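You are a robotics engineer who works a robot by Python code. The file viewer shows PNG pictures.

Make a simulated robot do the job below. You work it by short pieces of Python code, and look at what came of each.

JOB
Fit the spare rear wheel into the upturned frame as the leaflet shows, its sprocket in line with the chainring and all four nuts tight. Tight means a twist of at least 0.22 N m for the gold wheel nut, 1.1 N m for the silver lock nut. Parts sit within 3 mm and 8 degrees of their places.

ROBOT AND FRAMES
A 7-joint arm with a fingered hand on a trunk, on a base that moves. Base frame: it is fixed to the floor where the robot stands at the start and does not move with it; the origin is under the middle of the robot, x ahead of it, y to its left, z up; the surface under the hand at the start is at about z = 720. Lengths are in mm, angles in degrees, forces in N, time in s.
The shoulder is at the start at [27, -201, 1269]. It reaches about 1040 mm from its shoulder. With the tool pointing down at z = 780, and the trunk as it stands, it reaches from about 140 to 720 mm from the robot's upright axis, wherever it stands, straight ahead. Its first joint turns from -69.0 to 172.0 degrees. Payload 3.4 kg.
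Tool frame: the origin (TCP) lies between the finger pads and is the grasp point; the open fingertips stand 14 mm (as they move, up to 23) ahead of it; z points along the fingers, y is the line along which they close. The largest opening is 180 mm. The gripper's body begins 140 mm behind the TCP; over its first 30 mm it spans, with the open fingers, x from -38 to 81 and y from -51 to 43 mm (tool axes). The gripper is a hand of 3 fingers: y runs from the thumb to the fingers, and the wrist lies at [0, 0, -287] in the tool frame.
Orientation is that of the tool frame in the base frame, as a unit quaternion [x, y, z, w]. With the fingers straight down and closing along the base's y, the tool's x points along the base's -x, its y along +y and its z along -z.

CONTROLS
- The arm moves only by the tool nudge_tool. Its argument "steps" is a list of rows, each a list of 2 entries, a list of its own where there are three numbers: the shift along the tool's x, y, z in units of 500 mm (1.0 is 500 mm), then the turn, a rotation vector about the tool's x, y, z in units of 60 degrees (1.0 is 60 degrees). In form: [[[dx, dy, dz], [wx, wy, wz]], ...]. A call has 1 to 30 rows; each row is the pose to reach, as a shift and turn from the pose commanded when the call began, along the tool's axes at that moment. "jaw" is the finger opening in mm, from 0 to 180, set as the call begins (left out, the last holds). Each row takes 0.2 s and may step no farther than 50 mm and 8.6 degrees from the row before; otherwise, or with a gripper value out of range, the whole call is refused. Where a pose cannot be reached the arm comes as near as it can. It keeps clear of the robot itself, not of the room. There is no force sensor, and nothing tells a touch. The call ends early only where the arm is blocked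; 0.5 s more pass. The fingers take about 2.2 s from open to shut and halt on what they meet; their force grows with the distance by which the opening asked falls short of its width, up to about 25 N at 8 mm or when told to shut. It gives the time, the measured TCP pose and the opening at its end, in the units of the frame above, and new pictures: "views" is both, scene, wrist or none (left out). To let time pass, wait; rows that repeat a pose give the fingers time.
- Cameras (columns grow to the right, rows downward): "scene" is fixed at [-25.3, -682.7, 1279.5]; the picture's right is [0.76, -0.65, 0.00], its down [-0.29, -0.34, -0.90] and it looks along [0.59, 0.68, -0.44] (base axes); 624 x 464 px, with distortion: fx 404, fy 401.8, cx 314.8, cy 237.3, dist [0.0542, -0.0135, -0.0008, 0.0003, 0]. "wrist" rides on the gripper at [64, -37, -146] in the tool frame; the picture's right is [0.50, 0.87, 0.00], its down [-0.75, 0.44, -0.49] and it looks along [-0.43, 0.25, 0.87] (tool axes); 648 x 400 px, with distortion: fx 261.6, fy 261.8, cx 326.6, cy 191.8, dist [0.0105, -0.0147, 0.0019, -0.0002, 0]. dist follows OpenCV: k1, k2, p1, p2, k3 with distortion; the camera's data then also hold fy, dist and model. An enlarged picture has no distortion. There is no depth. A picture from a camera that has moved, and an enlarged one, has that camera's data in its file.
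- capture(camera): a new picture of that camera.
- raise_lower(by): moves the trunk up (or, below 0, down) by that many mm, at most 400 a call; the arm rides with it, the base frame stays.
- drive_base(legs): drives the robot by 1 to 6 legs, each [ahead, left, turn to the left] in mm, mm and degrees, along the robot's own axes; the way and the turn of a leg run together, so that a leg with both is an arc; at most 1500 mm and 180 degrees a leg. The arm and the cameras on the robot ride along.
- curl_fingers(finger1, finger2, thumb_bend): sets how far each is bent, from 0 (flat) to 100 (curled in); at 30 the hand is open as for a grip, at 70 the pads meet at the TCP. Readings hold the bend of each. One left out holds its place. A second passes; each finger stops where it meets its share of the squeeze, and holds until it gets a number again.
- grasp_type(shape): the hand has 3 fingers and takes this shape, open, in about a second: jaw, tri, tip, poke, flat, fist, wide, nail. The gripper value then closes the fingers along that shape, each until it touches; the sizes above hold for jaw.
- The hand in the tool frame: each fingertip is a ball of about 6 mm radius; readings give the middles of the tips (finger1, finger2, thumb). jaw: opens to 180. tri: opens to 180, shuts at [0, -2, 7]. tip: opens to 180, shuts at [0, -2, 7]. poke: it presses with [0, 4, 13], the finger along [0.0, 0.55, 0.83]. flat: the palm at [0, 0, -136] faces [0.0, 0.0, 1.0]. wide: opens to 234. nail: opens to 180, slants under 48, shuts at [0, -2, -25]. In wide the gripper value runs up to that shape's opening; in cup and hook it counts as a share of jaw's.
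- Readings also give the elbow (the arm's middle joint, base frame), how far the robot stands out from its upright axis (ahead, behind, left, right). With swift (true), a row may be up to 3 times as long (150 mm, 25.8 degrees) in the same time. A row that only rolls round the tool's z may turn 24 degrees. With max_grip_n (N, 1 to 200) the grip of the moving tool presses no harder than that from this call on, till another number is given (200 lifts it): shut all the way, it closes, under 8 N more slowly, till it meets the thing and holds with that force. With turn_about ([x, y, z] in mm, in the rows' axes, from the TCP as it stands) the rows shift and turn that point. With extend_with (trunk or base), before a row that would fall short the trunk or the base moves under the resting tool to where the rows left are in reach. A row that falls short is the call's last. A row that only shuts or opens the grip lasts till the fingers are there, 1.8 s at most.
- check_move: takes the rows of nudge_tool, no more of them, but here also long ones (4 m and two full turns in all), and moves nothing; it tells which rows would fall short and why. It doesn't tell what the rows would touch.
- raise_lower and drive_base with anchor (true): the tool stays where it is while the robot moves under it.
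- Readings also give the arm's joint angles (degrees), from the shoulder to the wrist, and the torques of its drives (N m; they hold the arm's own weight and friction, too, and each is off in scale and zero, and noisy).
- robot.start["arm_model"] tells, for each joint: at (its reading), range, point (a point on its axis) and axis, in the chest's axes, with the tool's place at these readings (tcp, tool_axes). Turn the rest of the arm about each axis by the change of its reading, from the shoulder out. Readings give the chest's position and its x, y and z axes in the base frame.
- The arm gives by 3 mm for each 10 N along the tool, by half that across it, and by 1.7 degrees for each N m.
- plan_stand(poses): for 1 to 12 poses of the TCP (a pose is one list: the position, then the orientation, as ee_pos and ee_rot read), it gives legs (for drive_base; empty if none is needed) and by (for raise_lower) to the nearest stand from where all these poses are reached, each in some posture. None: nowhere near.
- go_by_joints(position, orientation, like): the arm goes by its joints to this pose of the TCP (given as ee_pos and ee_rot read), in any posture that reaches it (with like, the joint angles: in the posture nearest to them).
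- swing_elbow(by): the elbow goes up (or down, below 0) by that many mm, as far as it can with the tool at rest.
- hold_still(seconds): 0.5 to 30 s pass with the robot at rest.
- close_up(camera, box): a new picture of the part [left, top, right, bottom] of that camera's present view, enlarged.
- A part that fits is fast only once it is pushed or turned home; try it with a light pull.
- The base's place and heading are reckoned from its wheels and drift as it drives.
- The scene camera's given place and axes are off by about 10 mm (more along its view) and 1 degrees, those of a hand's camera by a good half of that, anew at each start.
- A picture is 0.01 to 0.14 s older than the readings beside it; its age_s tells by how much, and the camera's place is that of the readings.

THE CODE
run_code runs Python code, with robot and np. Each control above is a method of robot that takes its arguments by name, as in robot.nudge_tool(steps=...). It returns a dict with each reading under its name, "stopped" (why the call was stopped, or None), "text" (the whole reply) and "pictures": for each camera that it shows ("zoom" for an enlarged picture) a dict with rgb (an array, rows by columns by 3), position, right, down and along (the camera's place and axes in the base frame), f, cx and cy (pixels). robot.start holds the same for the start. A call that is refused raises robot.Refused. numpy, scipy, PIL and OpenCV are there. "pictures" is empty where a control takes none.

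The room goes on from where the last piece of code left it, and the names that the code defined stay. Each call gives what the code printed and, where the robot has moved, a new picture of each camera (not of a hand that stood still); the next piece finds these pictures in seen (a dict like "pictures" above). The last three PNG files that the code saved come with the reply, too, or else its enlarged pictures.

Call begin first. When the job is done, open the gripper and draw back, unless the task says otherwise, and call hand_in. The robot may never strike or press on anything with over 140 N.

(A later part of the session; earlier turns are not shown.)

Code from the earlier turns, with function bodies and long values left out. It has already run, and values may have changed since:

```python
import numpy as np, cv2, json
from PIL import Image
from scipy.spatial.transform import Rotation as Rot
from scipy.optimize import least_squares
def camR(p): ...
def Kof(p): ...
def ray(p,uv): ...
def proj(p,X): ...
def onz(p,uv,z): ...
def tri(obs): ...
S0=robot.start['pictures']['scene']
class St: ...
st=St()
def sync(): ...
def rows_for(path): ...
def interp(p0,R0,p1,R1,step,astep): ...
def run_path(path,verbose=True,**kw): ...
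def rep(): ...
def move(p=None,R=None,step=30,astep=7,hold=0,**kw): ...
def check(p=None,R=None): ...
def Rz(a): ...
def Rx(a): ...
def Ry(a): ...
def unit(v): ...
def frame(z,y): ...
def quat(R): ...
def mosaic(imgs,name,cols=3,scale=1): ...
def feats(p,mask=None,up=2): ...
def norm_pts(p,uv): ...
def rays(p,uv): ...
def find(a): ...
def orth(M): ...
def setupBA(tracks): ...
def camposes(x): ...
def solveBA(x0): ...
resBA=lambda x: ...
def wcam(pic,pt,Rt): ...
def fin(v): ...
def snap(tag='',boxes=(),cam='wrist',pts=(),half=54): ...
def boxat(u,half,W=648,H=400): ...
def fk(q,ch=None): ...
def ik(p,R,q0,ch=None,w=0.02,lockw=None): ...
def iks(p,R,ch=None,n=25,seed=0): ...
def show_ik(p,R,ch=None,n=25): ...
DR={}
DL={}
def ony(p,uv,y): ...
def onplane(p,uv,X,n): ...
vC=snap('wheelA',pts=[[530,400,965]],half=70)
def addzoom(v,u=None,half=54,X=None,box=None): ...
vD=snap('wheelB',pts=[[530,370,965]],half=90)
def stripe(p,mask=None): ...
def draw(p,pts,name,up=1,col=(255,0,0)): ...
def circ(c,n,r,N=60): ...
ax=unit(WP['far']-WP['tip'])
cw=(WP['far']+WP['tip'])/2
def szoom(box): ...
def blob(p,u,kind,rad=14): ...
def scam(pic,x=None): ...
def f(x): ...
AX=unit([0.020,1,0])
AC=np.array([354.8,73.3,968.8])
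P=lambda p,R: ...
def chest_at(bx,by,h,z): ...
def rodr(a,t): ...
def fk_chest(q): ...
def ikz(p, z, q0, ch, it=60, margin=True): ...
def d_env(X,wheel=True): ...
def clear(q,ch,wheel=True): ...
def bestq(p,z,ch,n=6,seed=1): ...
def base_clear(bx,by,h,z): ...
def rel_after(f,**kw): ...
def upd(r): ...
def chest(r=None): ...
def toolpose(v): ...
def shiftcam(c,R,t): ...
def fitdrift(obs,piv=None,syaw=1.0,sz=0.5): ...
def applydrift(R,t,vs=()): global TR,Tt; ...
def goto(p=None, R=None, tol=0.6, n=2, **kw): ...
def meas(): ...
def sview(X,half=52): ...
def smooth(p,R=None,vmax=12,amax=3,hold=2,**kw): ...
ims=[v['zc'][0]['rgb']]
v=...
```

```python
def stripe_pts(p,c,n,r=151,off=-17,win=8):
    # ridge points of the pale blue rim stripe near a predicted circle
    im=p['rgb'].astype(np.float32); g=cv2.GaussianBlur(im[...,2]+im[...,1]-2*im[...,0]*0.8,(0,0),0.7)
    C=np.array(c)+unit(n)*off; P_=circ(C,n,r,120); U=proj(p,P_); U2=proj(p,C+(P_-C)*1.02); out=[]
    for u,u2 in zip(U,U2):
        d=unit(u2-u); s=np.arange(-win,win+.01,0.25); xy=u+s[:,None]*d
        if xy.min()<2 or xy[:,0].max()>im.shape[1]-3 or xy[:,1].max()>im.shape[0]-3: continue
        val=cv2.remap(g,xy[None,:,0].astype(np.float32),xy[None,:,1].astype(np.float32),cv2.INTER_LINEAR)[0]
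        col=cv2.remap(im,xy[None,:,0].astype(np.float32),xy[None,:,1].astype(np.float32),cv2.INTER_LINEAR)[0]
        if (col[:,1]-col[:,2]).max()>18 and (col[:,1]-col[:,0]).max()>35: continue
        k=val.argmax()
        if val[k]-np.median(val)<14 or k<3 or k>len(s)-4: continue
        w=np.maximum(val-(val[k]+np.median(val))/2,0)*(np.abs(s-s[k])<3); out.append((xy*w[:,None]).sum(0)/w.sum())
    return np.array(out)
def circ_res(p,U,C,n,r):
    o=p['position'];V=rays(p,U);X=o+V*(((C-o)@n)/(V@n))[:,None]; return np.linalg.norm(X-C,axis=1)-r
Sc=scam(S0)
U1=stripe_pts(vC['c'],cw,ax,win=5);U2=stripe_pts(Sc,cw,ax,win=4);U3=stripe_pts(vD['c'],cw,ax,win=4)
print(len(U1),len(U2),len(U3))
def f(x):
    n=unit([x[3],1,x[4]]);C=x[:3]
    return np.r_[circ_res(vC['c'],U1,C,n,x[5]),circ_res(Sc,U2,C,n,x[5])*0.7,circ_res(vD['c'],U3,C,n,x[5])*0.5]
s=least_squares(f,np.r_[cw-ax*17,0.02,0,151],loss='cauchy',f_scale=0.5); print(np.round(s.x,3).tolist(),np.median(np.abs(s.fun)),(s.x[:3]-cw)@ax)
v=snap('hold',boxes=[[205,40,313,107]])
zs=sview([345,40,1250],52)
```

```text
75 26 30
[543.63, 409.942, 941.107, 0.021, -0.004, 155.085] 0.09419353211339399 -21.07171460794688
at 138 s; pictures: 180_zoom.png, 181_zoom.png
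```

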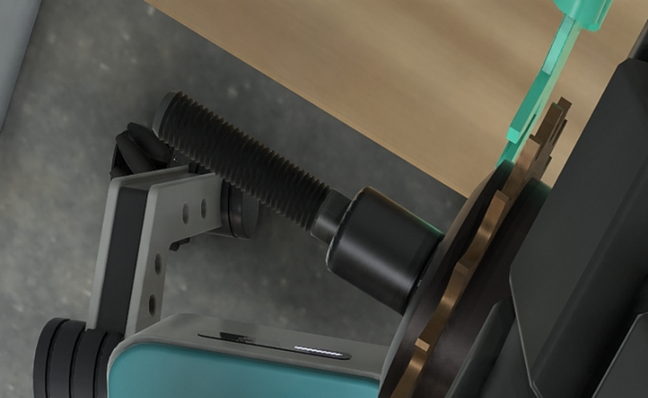

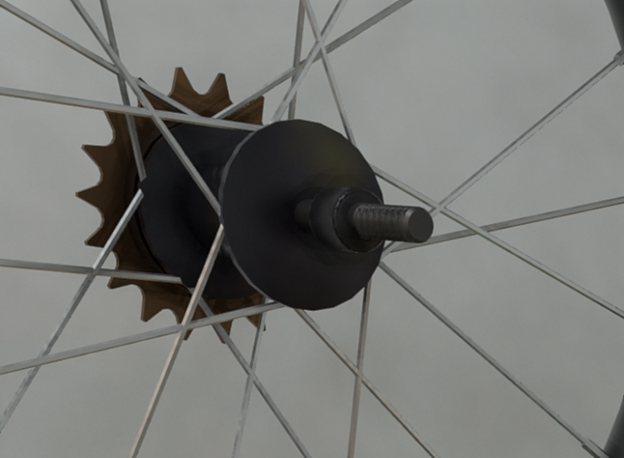

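```python
def raydist(p,u,X):
    o,d=ray(p,u); w=X-o; e=w-d*(w@d); return camR(p)[:2]@e
def fitwheel(obs,c0,n0,sp=None,wins=(12,5)):
    x=np.r_[c0,n0[0],n0[2]]
    U=np.zeros((0,2))
    def f(x):
        n=unit([x[3],1,x[4]]);c=x[:3]
        e=[raydist(p,u,c+n*s)/0.4 for p,u,s in obs]
        return np.r_[np.ravel(e),circ_res(sp,U,c-n*21.07,n,155.08)/1.0 if len(U) else [],(x[3]-n0[0])/0.2,(x[4]-n0[2])/0.05]
    s=least_squares(f,x); x=s.x
    if sp is not None:
        for w in wins:
            U=stripe_pts(sp,x[:3],[x[3],1,x[4]],155.08,-21.07,w)
            s=least_squares(f,x,loss='cauchy'); x=s.x
    n=unit([x[3],1,x[4]])
    print('wheel c',x[:3],'yaw %.2f tilt %.2f'%(np.degrees(np.arcsin(n[0]-AX[0])),np.degrees(np.arcsin(n[2]))),'res',s.fun[:2*len(obs)]*0.4,len(U),np.median(np.abs(s.fun)))
    return x[:3],n
def scene(): return scam(robot.capture(camera='scene')['pictures']['scene'])
sp=scene()
wc,wn=fitwheel([(zs,(420,225),-104.8),(v['zc'][0],(166,113),104.8),(v['zc'][0],(347,226),67.3)],st.p+[0,12,-168],AX,sp)
print(wc-st.p)
_=draw(sp,np.r_[circ(wc-wn*21,wn,155),circ(wc,wn,212)],'m.png',2)
```

```text
wheel c [ 346.7   78.1 1253.7] yaw 2.06 tilt 0.25 res [-2.1  0.1 -3.4 -0.1 -2.2  0.6] 59 0.10781808163113737
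[  -3.2   18.6 -165.8]
at 138 s; pictures: m.png
```

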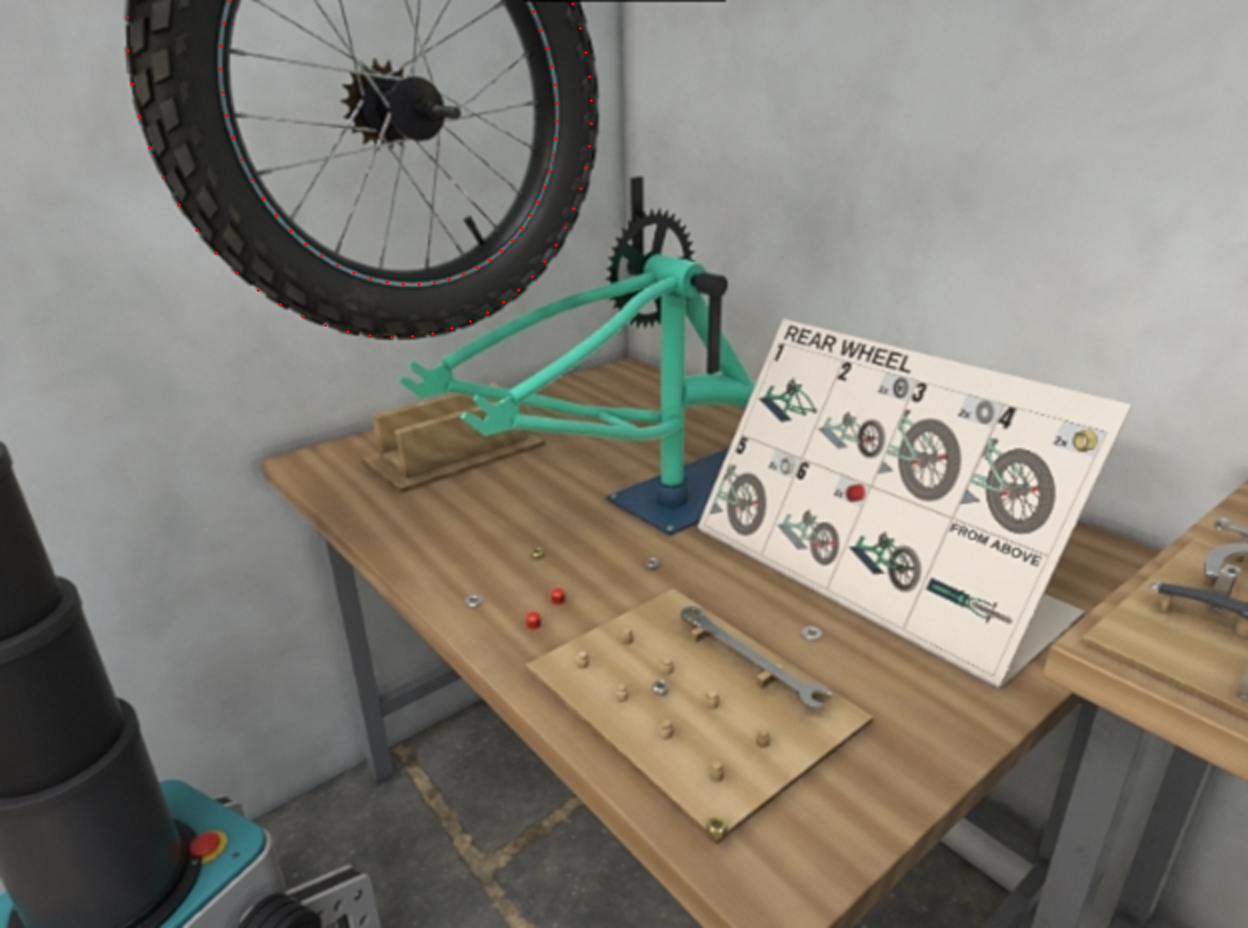

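```python
smooth(st.cp+np.array([325,73,1130])-wc,Rz(2)@st.cR,vmax=12); print(st.r['fingertips'],st.r['opening'])
smooth(st.cp+[0,0,-105],vmax=10); print(st.r['fingertips'],st.r['opening'])
upd(robot.hold_still(seconds=2))
v=snap('hold',boxes=[[205,40,313,107]])
zs=sview([335,60,1000],52); sp=scene()
```

```text
t=142 p [ 327.5   55.  1296. ] err [-0.7 -0.9 -0.3] werr [0.23, 0.12, -0.09] open 42.5 q [ 128.    81.3 -105.4  124.3  -72.7  104.9  -26.4]
[[1.8, 11.5, 3.0], [-0.7, 5.6, 6.3], [-0.5, -44.7, 6.2]] 42.5
t=146 p [ 328.4   54.2 1191.5] err [ 0.2 -1.7  0.2] werr [0.23, 0.12, -0.09] open 42.5 q [ 116.6   85.  -110.   129.   -84.3   93.6  -27.2]
[[1.8, 11.5, 3.0], [-0.7, 5.6, 6.3], [-0.5, -44.7, 6.2]] 42.5
at 148 s; pictures: scene, wrist, 187_zoom.png, 188_zoom.png
```

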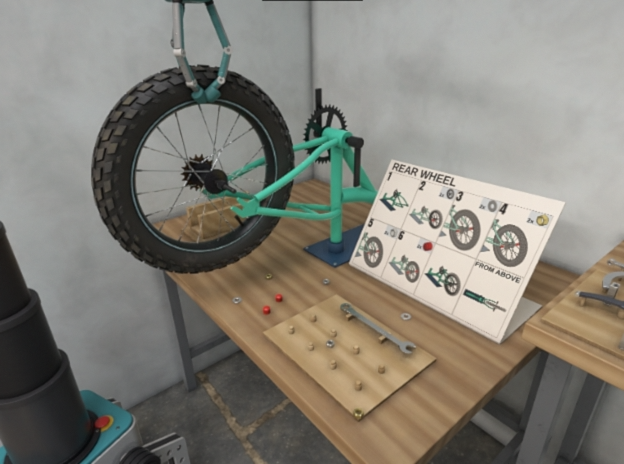

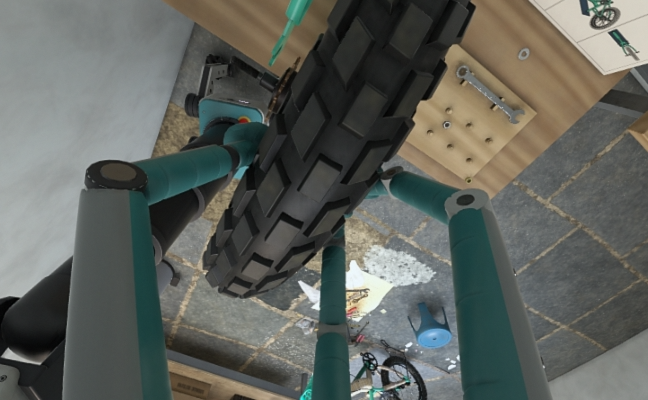

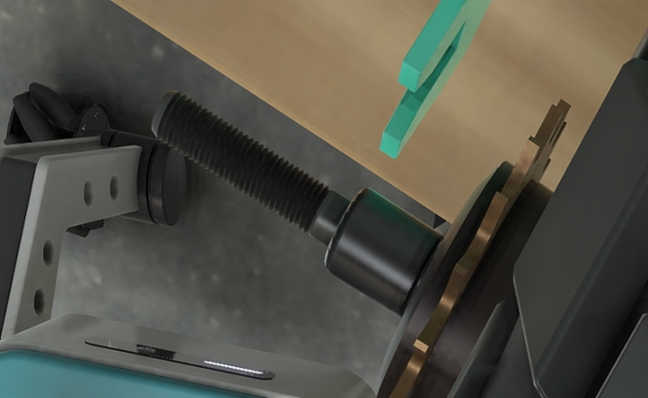

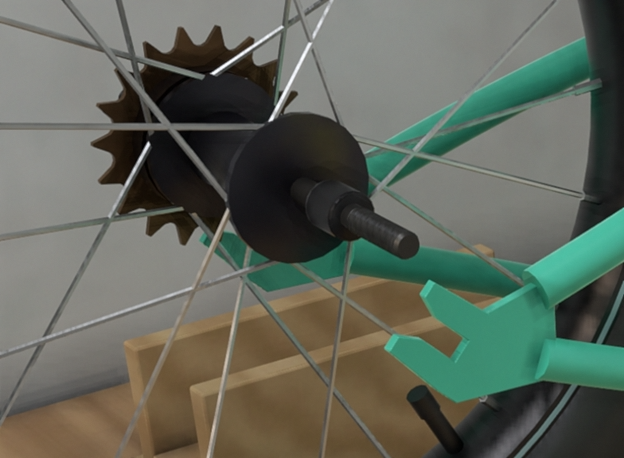

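```python
z=v['zc'][0]
print(proj(z,[DL[k] for k in ['upTipO','upTipI','loTipI','loTipO']]))
print(proj(zs,[DR[k] for k in ['upTipO','loTipI','loTipO','knee','kneeL']]))
obs=[(z,u,DL[k]) for k,u in zip(['upTipO','upTipI','loTipI','loTipO'],[(416,69),(411,91),(397,140),(393,158)])]
R_,t_=fitdrift(obs,syaw=0.1); applydrift(R_,t_,[v]); z=v['zc'][0]
wc,wn=fitwheel([(zs,(409,244),-104.8),(z,(165,113),104.8),(z,(346,227),67.3)],st.p+[0,18,-166],AX,sp)
print(wc-st.p, 'L',wc+wn*71.3,'R',wc-wn*71.3)
```

```text
[[425.1  82.6]
 [416.6 100.5]
 [405.  151.1]
 [398.  166.3]]
[[436.4 283. ]
 [400.6 336.7]
 [390.  351.7]
 [487.5 313.2]
 [457.6 403.3]]
drift [-1.04, -2.05, -0.01, -0.02] res mm [ 0.4  0.5 -0.3 -0.3  0.3  0.2 -0.4 -0.4]
wheel c [ 322.7   72.6 1024.6] yaw -0.25 tilt 0.68 res [-1.4 -0.  -3.5 -0.3 -2.2  0.2] 63 0.13845060149401434
[  -3.5   19.5 -166.1] L [ 323.8  143.8 1025.5] R [ 321.5    1.3 1023.8]
at 148 s; pictures: none, as the robot has not moved
```

```python
def fitwheel(obs,c0,n0,sp=None,wins=(12,5)):
    x=np.r_[c0,n0[0],n0[2],155.08]
    U=np.zeros((0,2))
    def f(x):
        n=unit([x[3],1,x[4]]);c=x[:3]
        e=[raydist(p,u,c+n*s)/0.3 for p,u,s in obs]
        return np.r_[np.ravel(e),circ_res(sp,U,c-n*21.07,n,x[5])/1.5 if len(U) else [],(x[3]-n0[0])/0.2,(x[4]-n0[2])/0.05,(x[5]-155.08)/2]
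    s=least_squares(f,x); x=s.x
    if sp is not None:
        for w in wins:
            U=stripe_pts(sp,x[:3],[x[3],1,x[4]],x[5],-21.07,w)
            s=least_squares(f,x,loss='soft_l1'); x=s.x
    n=unit([x[3],1,x[4]])
    print('wheel c',x[:3],'r',round(x[5],2),'yaw %.2f tilt %.2f'%(np.degrees(np.arcsin(n[0]-AX[0])),np.degrees(np.arcsin(n[2]))),'res',s.fun[:2*len(obs)]*0.3,len(U),np.median(np.abs(s.fun)))
    return x[:3],n
wc,wn=fitwheel([(zs,(409,244),-104.5),(zs,(345,215),-67.8),(z,(165,113),104.5),(z,(346,227),67.8)],st.p+[0,18,-166],AX,sp)
print(wc-st.p, 'L',wc+wn*71.3,'R',wc-wn*71.3)
pts=np.r_[circ(wc+wn*67.8,wn,8,30),circ(wc+wn*104.5,wn,4,20),circ(wc-wn*67.8,wn,8,30),circ(wc-wn*104.5,wn,4,20)]
mosaic([draw(zs,pts,None)[:398],draw(z,pts,None)[:,:624]],'m.png',2,1.25)
```

```text
wheel c [ 321.7   69.9 1024.5] r 153.17 yaw 0.72 tilt 0.02 res [-2.6  0.2  0.2  0.  -0.4 -0.1 -0.2  0.8] 47 0.3952681546889589
[  -4.5   16.9 -166.2] L [ 324.   141.2 1024.5] R [ 319.4   -1.3 1024.5]
at 148 s; pictures: m.png
```

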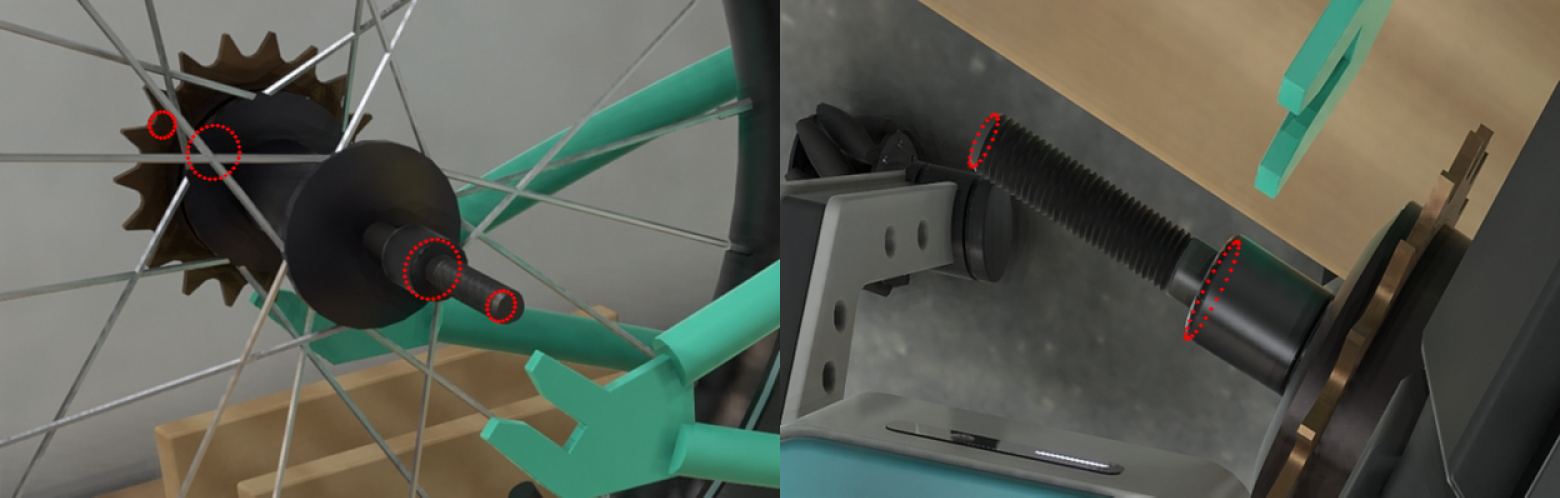

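```python
FX=np.cross(AX,[0,0,1.]); UP=np.array([0,0,1.]); SD=(-FX+UP)/np.sqrt(2); SN=(FX+UP)/np.sqrt(2)
def slotc(X): d=np.array(X)-AC; return np.array([d@SD,d@SN,d@AX])
print(FX,slotc(wc))
tgt=AC+SD*33+AX*0.8
smooth(st.cp+tgt-wc,vmax=5); upd(robot.hold_still(seconds=2))
v=snap('hold',boxes=[[205,30,313,97]])
zs=sview([335,40,990],52); sp=scene()
```

```text
[ 1. -0.  0.] [62.7 16.  -4. ]
t=151 p [ 335.6   57.9 1157.7] err [-1.4 -0.6 -1.1] werr [0.23, 0.12, -0.09] open 42.5 q [ 112.6   83.9 -111.9  127.9  -87.9   89.1  -27.4]
at 153 s; pictures: scene, wrist, 194_zoom.png, 195_zoom.png
```

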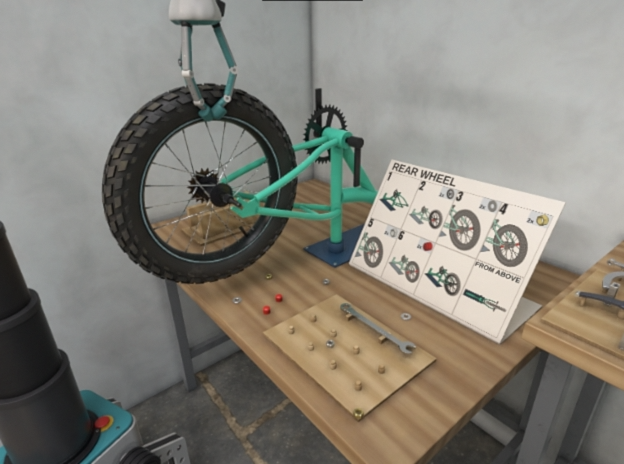

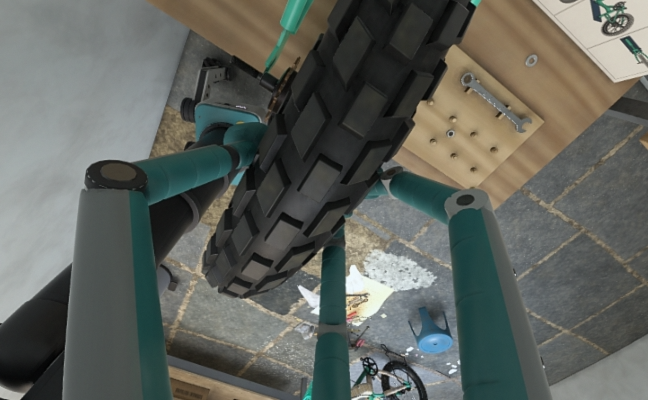

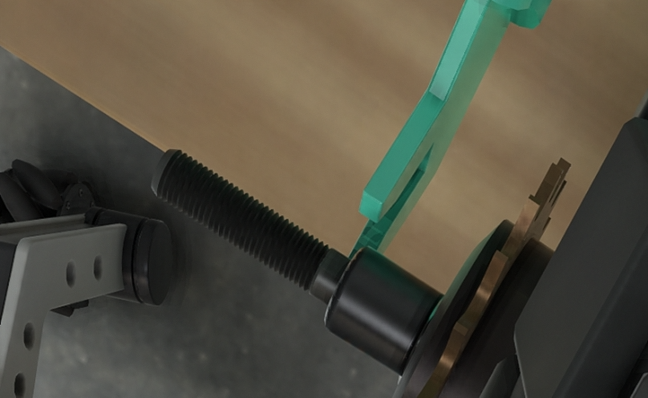

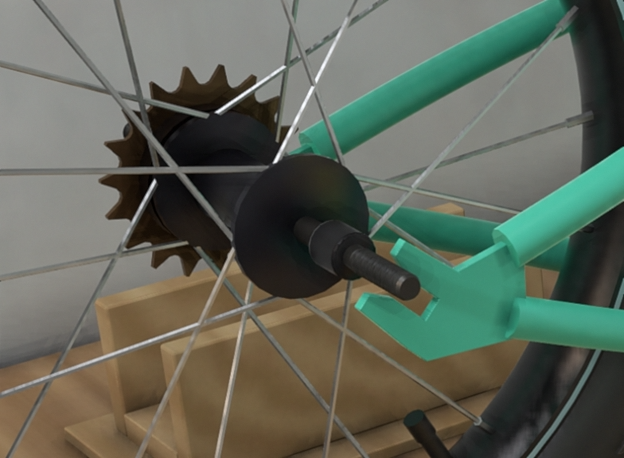

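```python
z=v['zc'][0]
obs=[(z,u,DL[k]) for k,u in zip(['upTipO','upTipI','knee'],[(381,201),(376,222),(442,101)])]
R_,t_=fitdrift(obs,syaw=0.1); z=shiftcam(z,R_,t_)
wc,wn=fitwheel([(zs,(408,288),-106),(zs,(354,256),-68.5),(z,(165,172),106),(z,(347,287),68.5)],st.p+[-4,17,-166],AX,sp)
print(wc-st.p, 'L',slotc(wc+wn*68.5),'R',slotc(wc-wn*68.5))
Image.fromarray(cv2.resize(z['rgb'][150:380,250:480],None,fx=4,fy=4,interpolation=cv2.INTER_CUBIC)).save('a.png')
Image.fromarray(cv2.resize(zs['rgb'][170:400,280:510],None,fx=4,fy=4,interpolation=cv2.INTER_CUBIC)).save('b.png')
```

```text
drift [0.03, -0.06, 0.01, 0.08] res mm [ 0.3  0.6 -0.4  0.1  0.  -0.7]
wheel c [332.2  73.9 992.2] r 153.63 yaw 0.31 tilt 0.45 res [-0.   0.2 -0.8  0.1 -1.6  0.  -0.7  0.8] 58 0.4031764028682687
[  -4.9   17.  -165.5] L [32.6  1.2 68.6] R [ 32.4  -0.1 -68.4]
at 153 s; pictures: a.png, b.png
```

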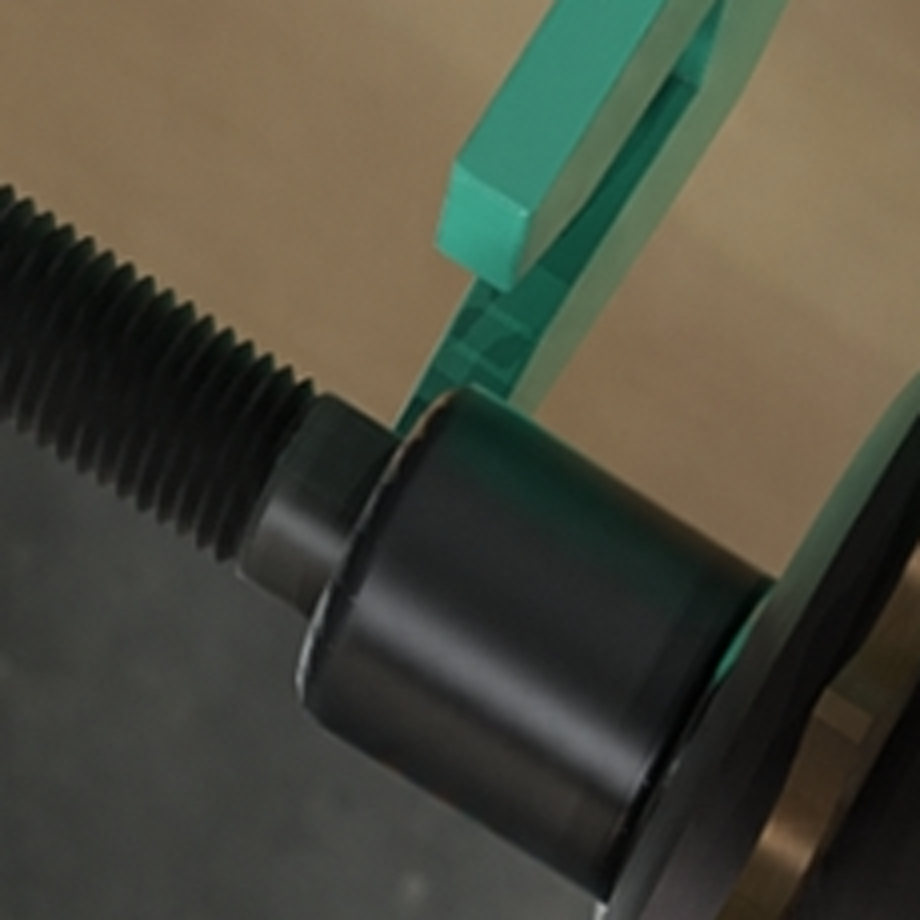

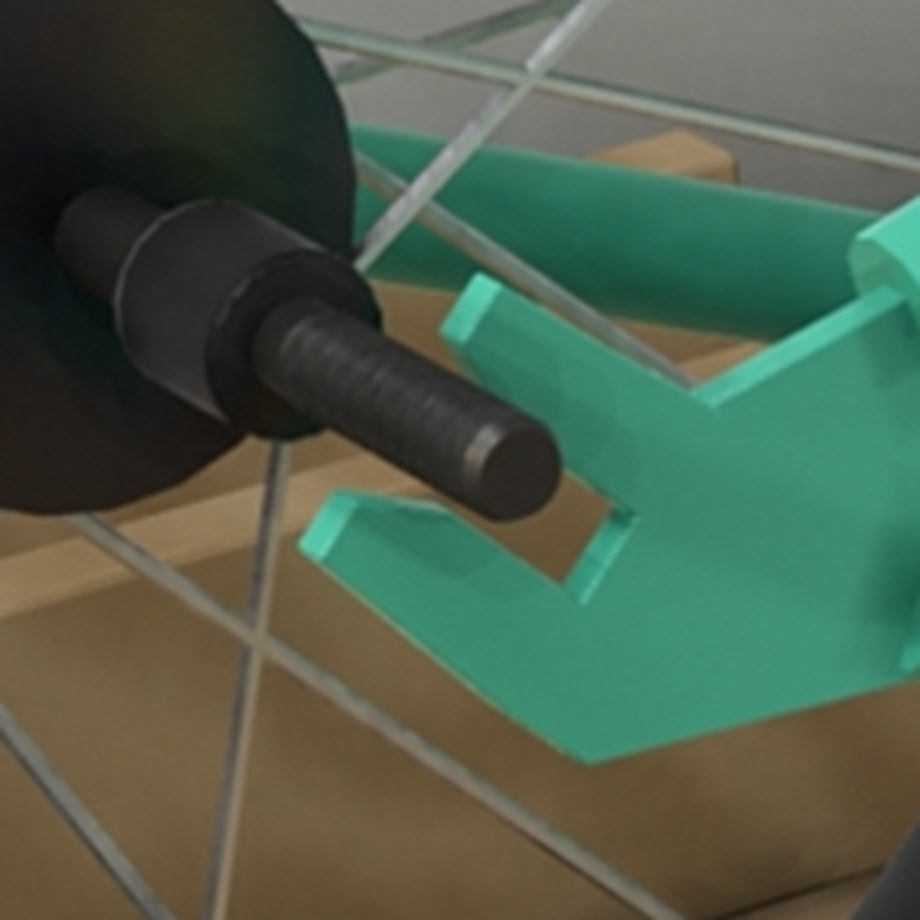

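```python
print(st.r['joint torques'])
smooth(st.cp-SD*17-SN*0.5+AX*0.3,vmax=3); upd(robot.hold_still(seconds=1)); print(st.r['joint torques'],st.r['fingertips'])
v=snap('hold',boxes=[[205,30,313,97]])
zs=sview([335,40,990],52)
```

```text
[16.28, -8.15, 13.68, -3.34, 2.13, -0.49, 0.33]
t=155 p [ 346.6   57.1 1150.8] err [-2.1 -1.5  4.3] werr [0.46, 0.23, 0.26] open 41.7 q [ 111.3   82.9 -112.1  125.5  -88.4   87.6  -29. ]
[14.35, -9.01, 11.22, -2.84, 1.72, -1.83, 0.44] [[1.8, 11.5, 3.0], [-0.7, 5.6, 6.3], [-0.2, -41.4, 5.7]]
at 156 s; pictures: scene, wrist, 201_zoom.png, 202_zoom.png
```

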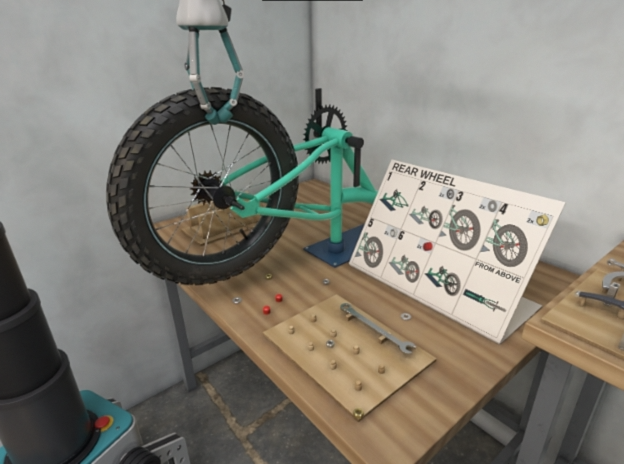

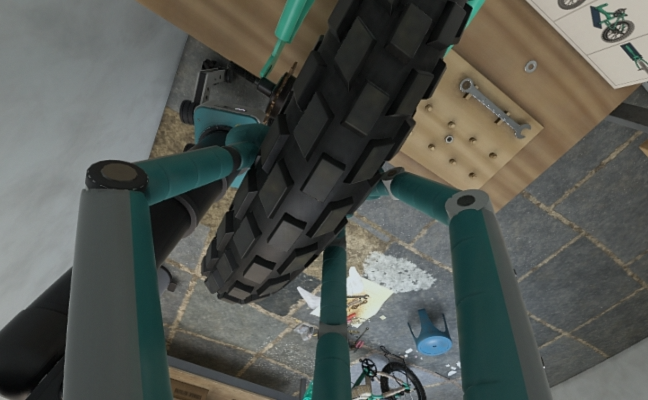

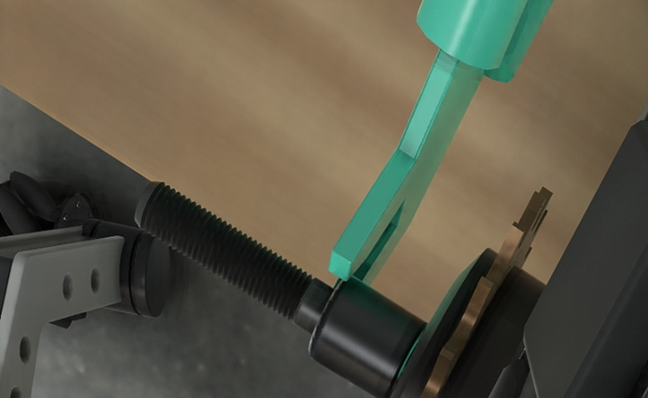

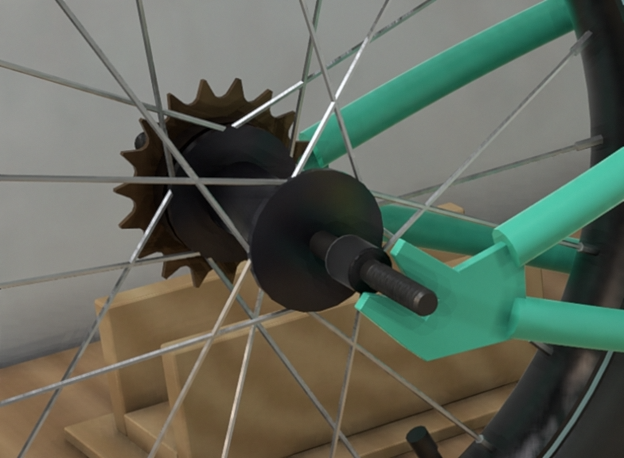

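```python
Image.fromarray(cv2.resize(v['zc'][0]['rgb'][200:398,250:448],None,fx=4,fy=4,interpolation=cv2.INTER_CUBIC)).save('a.png')
smooth(st.cp+SD*13,vmax=3); print(st.r['joint torques'])
smooth(st.cp-AX*2.0,vmax=1); upd(robot.hold_still(seconds=1)); print(st.r['joint torques'],st.r['fingertips'])
v=snap('hold',boxes=[[205,30,313,97]])
zs=sview([335,40,990],52)
Image.fromarray(cv2.resize(v['zc'][0]['rgb'][170:368,250:448],None,fx=4,fy=4,interpolation=cv2.INTER_CUBIC)).save('b.png')
Image.fromarray(cv2.resize(zs['rgb'][170:400,280:510],None,fx=4,fy=4,interpolation=cv2.INTER_CUBIC)).save('c.png')
```

```text
t=158 p [ 338.7   59.  1154.4] err [-0.8  0.2 -1.3] werr [0.34, 0.0, -0.09] open 42.4 q [ 111.7   83.6 -111.4  127.4  -88.2   88.7  -27.6]
[16.87, -7.53, 13.66, -3.08, 2.19, -0.42, 0.37]
t=160 p [ 339.7   56.  1155.8] err [ 0.3 -0.8  0.1] werr [0.34, 0.0, -0.09] open 42.4 q [ 111.6   84.  -111.3  127.3  -88.3   88.8  -28.1]
[16.65, -8.13, 13.5, -3.27, 2.16, -0.52, 0.32] [[1.8, 11.5, 3.0], [-0.7, 5.6, 6.3], [0.3, -41.9, 5.2]]
at 161 s; pictures: scene, wrist, a.png, b.png, c.png
```

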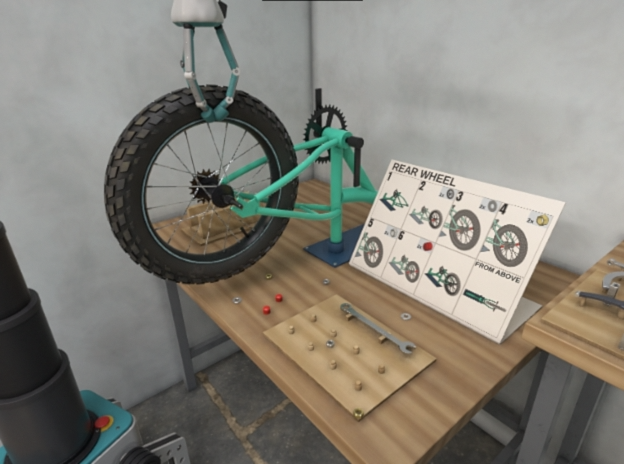

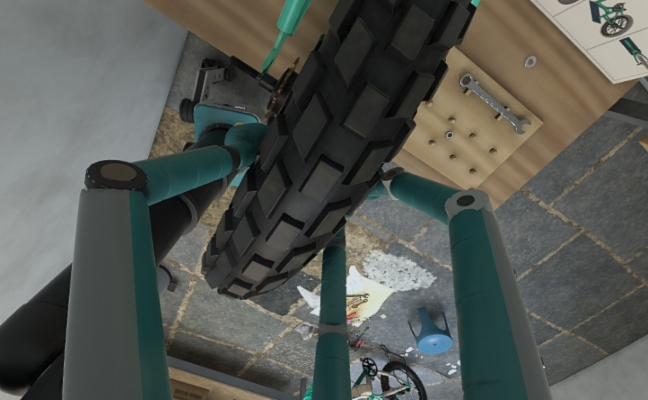

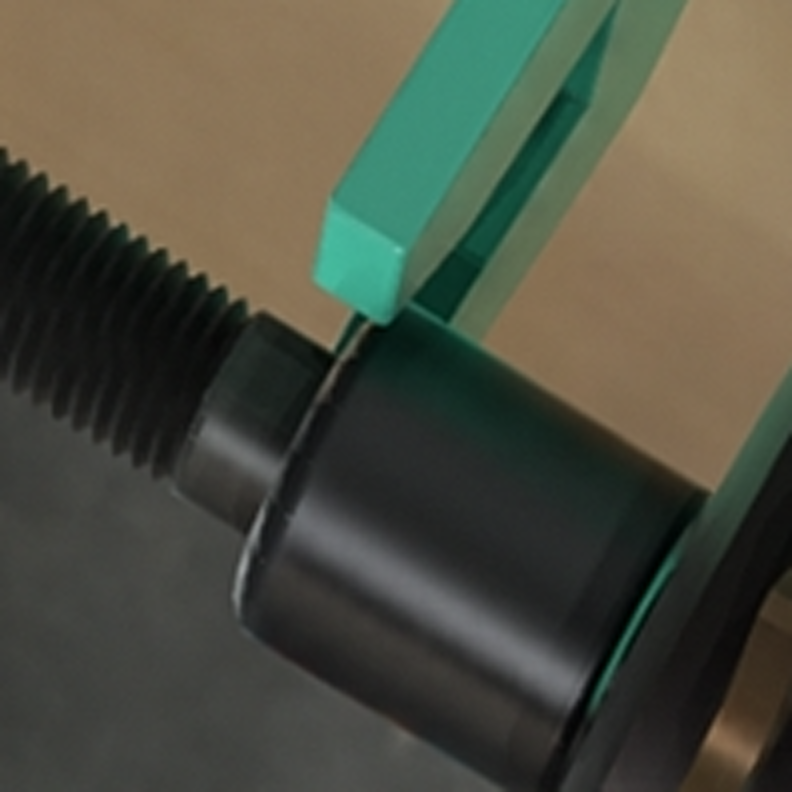

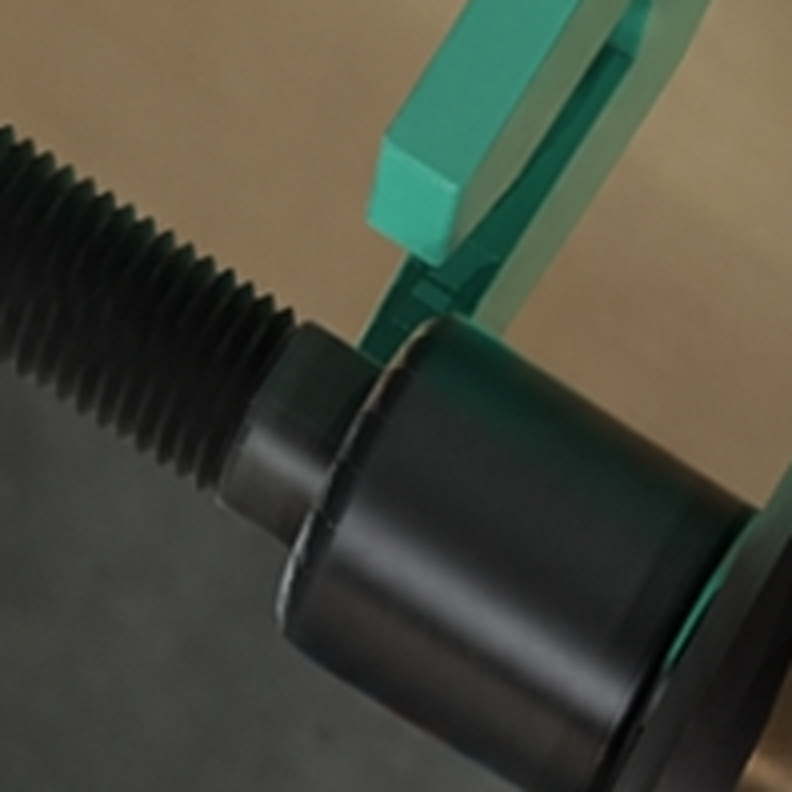

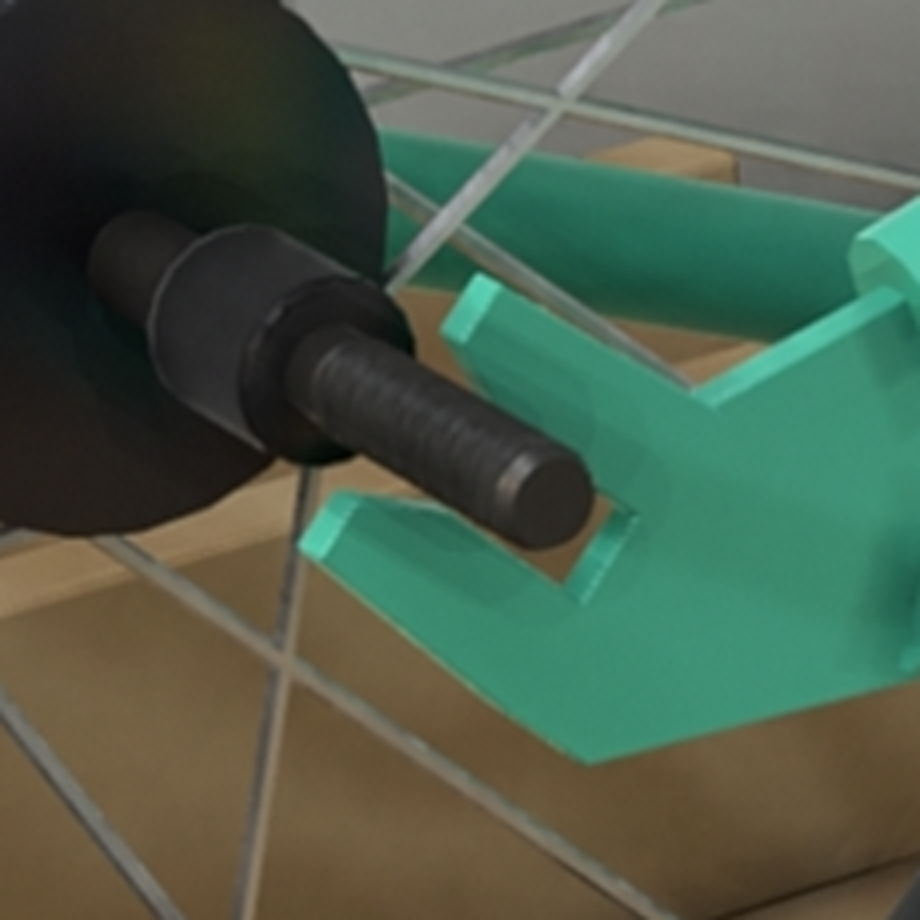

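```python
for k in range(3):
    move(st.cp-SD*4,step=2,hold=1); print(st.r['joint torques'])
    if st.r['joint torques'][2]<12.4: break
v=snap('hold',boxes=[[205,30,313,97]])
zs=sview([335,40,990],52)
```

```text
t=161 p [ 342.3   55.3 1153. ] err [ 0.  -1.4  0.2] werr [0.34, 0.12, -0.09] open 42.4 q [ 111.3   83.8 -111.4  126.9  -88.5   88.4  -28.3]
[16.19, -7.97, 13.6, -3.21, 2.12, -0.55, 0.28]
t=162 p [ 345.    55.7 1150. ] err [-0.1 -1.   0. ] werr [0.34, 0.12, -0.09] open 42.4 q [ 110.9   83.6 -111.5  126.4  -88.8   88.   -28.6]
[16.44, -8.38, 13.99, -3.26, 2.15, -0.51, 0.31]
t=163 p [ 347.8   55.6 1148.1] err [-0.1 -1.   0.9] werr [0.34, 0.12, 0.03] open 42.4 q [ 110.6   83.4 -111.7  125.9  -89.    87.6  -29. ]
[16.27, -8.18, 13.54, -3.39, 2.09, -0.55, 0.3]
at 163 s; pictures: scene, wrist, 215_zoom.png, 216_zoom.png
```

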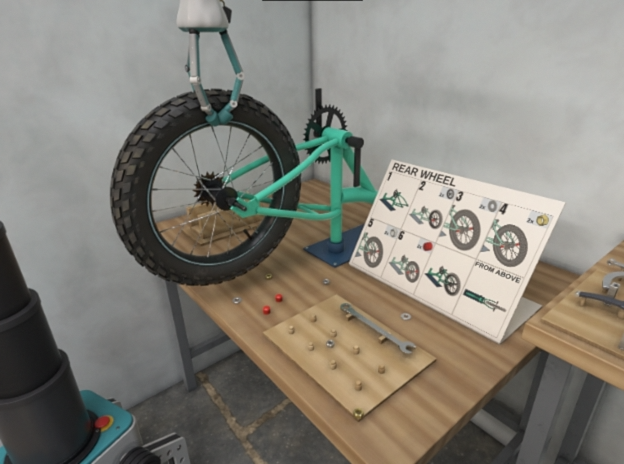

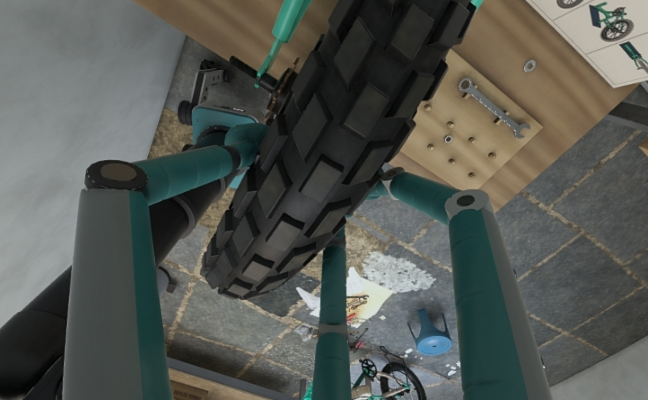

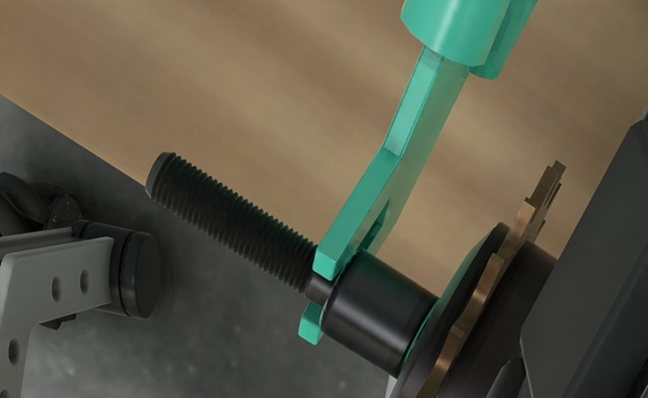

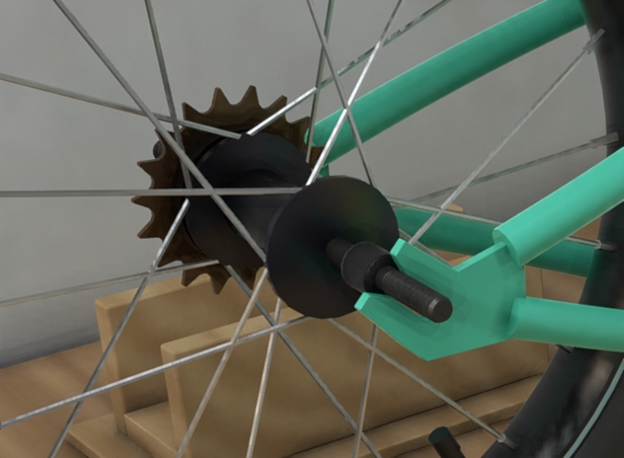

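```python
for k in range(6):
    move(st.cp-SD*4,step=2,hold=1); print(st.r['joint torques'])
    if st.r['joint torques'][2]<11.5: break
v=snap('hold',boxes=[[205,30,313,97]])
zs=sview([335,40,990],52)
```

```text
t=164 p [ 350.3   56.1 1146.8] err [-0.5 -0.5  2.5] werr [0.23, 0.12, -0.09] open 42.4 q [ 110.3   83.1 -111.7  125.3  -89.1   87.4  -29.1]
[15.34, -7.83, 12.2, -3.57, 1.6, -0.36, 0.25]
t=164 p [ 353.6   56.6 1144.3] err [0.  0.1 2.8] werr [0.23, 0.23, -0.2] open 42.2 q [ 110.    82.8 -111.7  124.6  -89.1   87.3  -29.5]
[14.22, -7.32, 10.72, -3.81, 0.81, -0.28, 0.27]
at 164 s; pictures: scene, wrist, 221_zoom.png, 222_zoom.png
```

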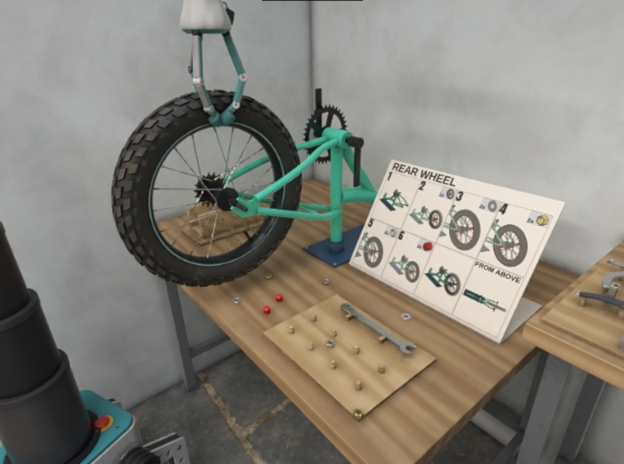

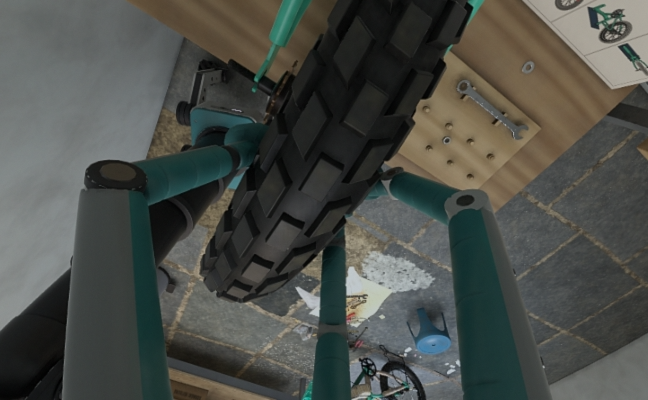

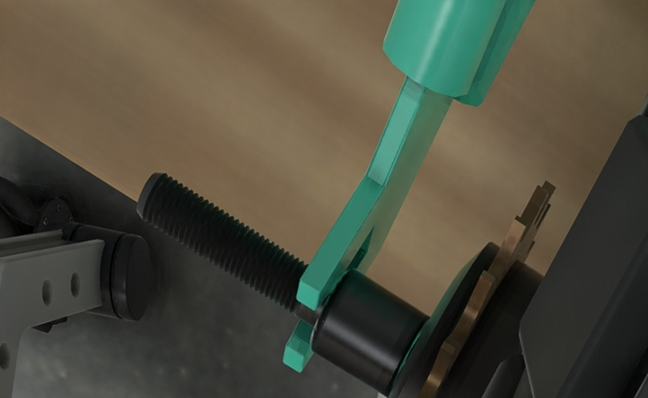

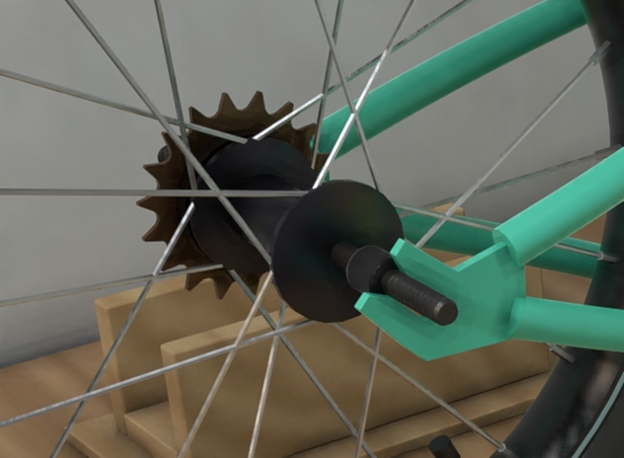

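```python
print('R',slotc(onplane(zs,(445,313),AC-AX*106,AX)))
z=v['zc'][0]
obs=[(z,u,DL[k]) for k,u in zip(['upTipO','upTipI','loTipO','knee'],[(319,290),(314,310),(300,372),(383,186)])]
R_,t_=fitdrift(obs,syaw=0.1); z=shiftcam(z,R_,t_)
wc,wn=fitwheel([(zs,(445,313),-106),(z,(150,198),106)],st.p+[-4,17,-166],AX,scene())
print(wc-st.p, 'L',slotc(wc+wn*68.5),'R',slotc(wc-wn*68.5))
print(proj(zs,AC-AX*106))
```

```text
R [  14.8   -0.1 -106. ]
drift [-0.04, -0.11, 0.01, 0.05] res mm [ 0.3  0.7 -0.1  0.  -0.  -0.  -0.2 -0.6]
wheel c [343.9  73.1 980.2] r 154.11 yaw 0.12 tilt 0.52 res [-0.3  0.2 -1.9  0.2] 68 0.20561147529156187
[  -9.6   16.5 -164.1] L [16.1  1.  68.1] R [ 15.4  -0.1 -68.9]
[474.9 333.2]
at 164 s; pictures: none, as the robot has not moved
```

```python
move(st.cp+[0,0,3.5],step=1.5,hold=3); print(st.r['joint torques'])
ims=[sview([335,40,990],52)['rgb']]
for k in range(7):
    move(st.cp-SD*3,step=1.5,hold=1); print(st.r['joint torques'])
    if st.r['joint torques'][2]<11.5: break
v=snap('hold',boxes=[[205,30,313,97]])
zs=sview([335,40,990],52)
```

```text
t=166 p [ 353.    55.1 1144.5] err [-0.6 -1.4 -0.5] werr [0.11, 0.23, 0.14] open 42.2 q [ 110.    82.8 -111.6  124.6  -89.1   87.3  -29.7]
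[16.95, -7.92, 13.29, -3.3, 1.63, -0.53, 0.4]
t=166 p [ 356.6   55.1 1145.8] err [ 0.9 -1.4  2.9] werr [0.11, 0.23, 0.03] open 42.2 q [ 109.8   82.5 -111.6  124.1  -89.1   87.2  -29.9]
[15.41, -7.51, 12.8, -3.88, 1.33, -0.49, 0.27]
t=167 p [ 356.8   56.  1145.6] err [-1.  -0.4  4.8] werr [-0.0, 0.23, 0.03] open 42.2 q [ 109.7   82.4 -111.6  123.8  -89.1   87.2  -30.1]
[14.57, -7.35, 11.61, -3.94, 0.9, -0.42, 0.28]
t=168 p [ 359.3   56.3 1144.9] err [-0.6 -0.1  6.3] werr [-0.12, 0.46, -0.09] open 42.2 q [ 109.5   82.2 -111.6  123.2  -89.1   87.1  -30.4]
[13.21, -6.54, 9.9, -4.13, 0.32, -0.17, 0.24]
at 168 s; pictures: scene, wrist, 226_zoom.png, 231_zoom.png, 232_zoom.png
```

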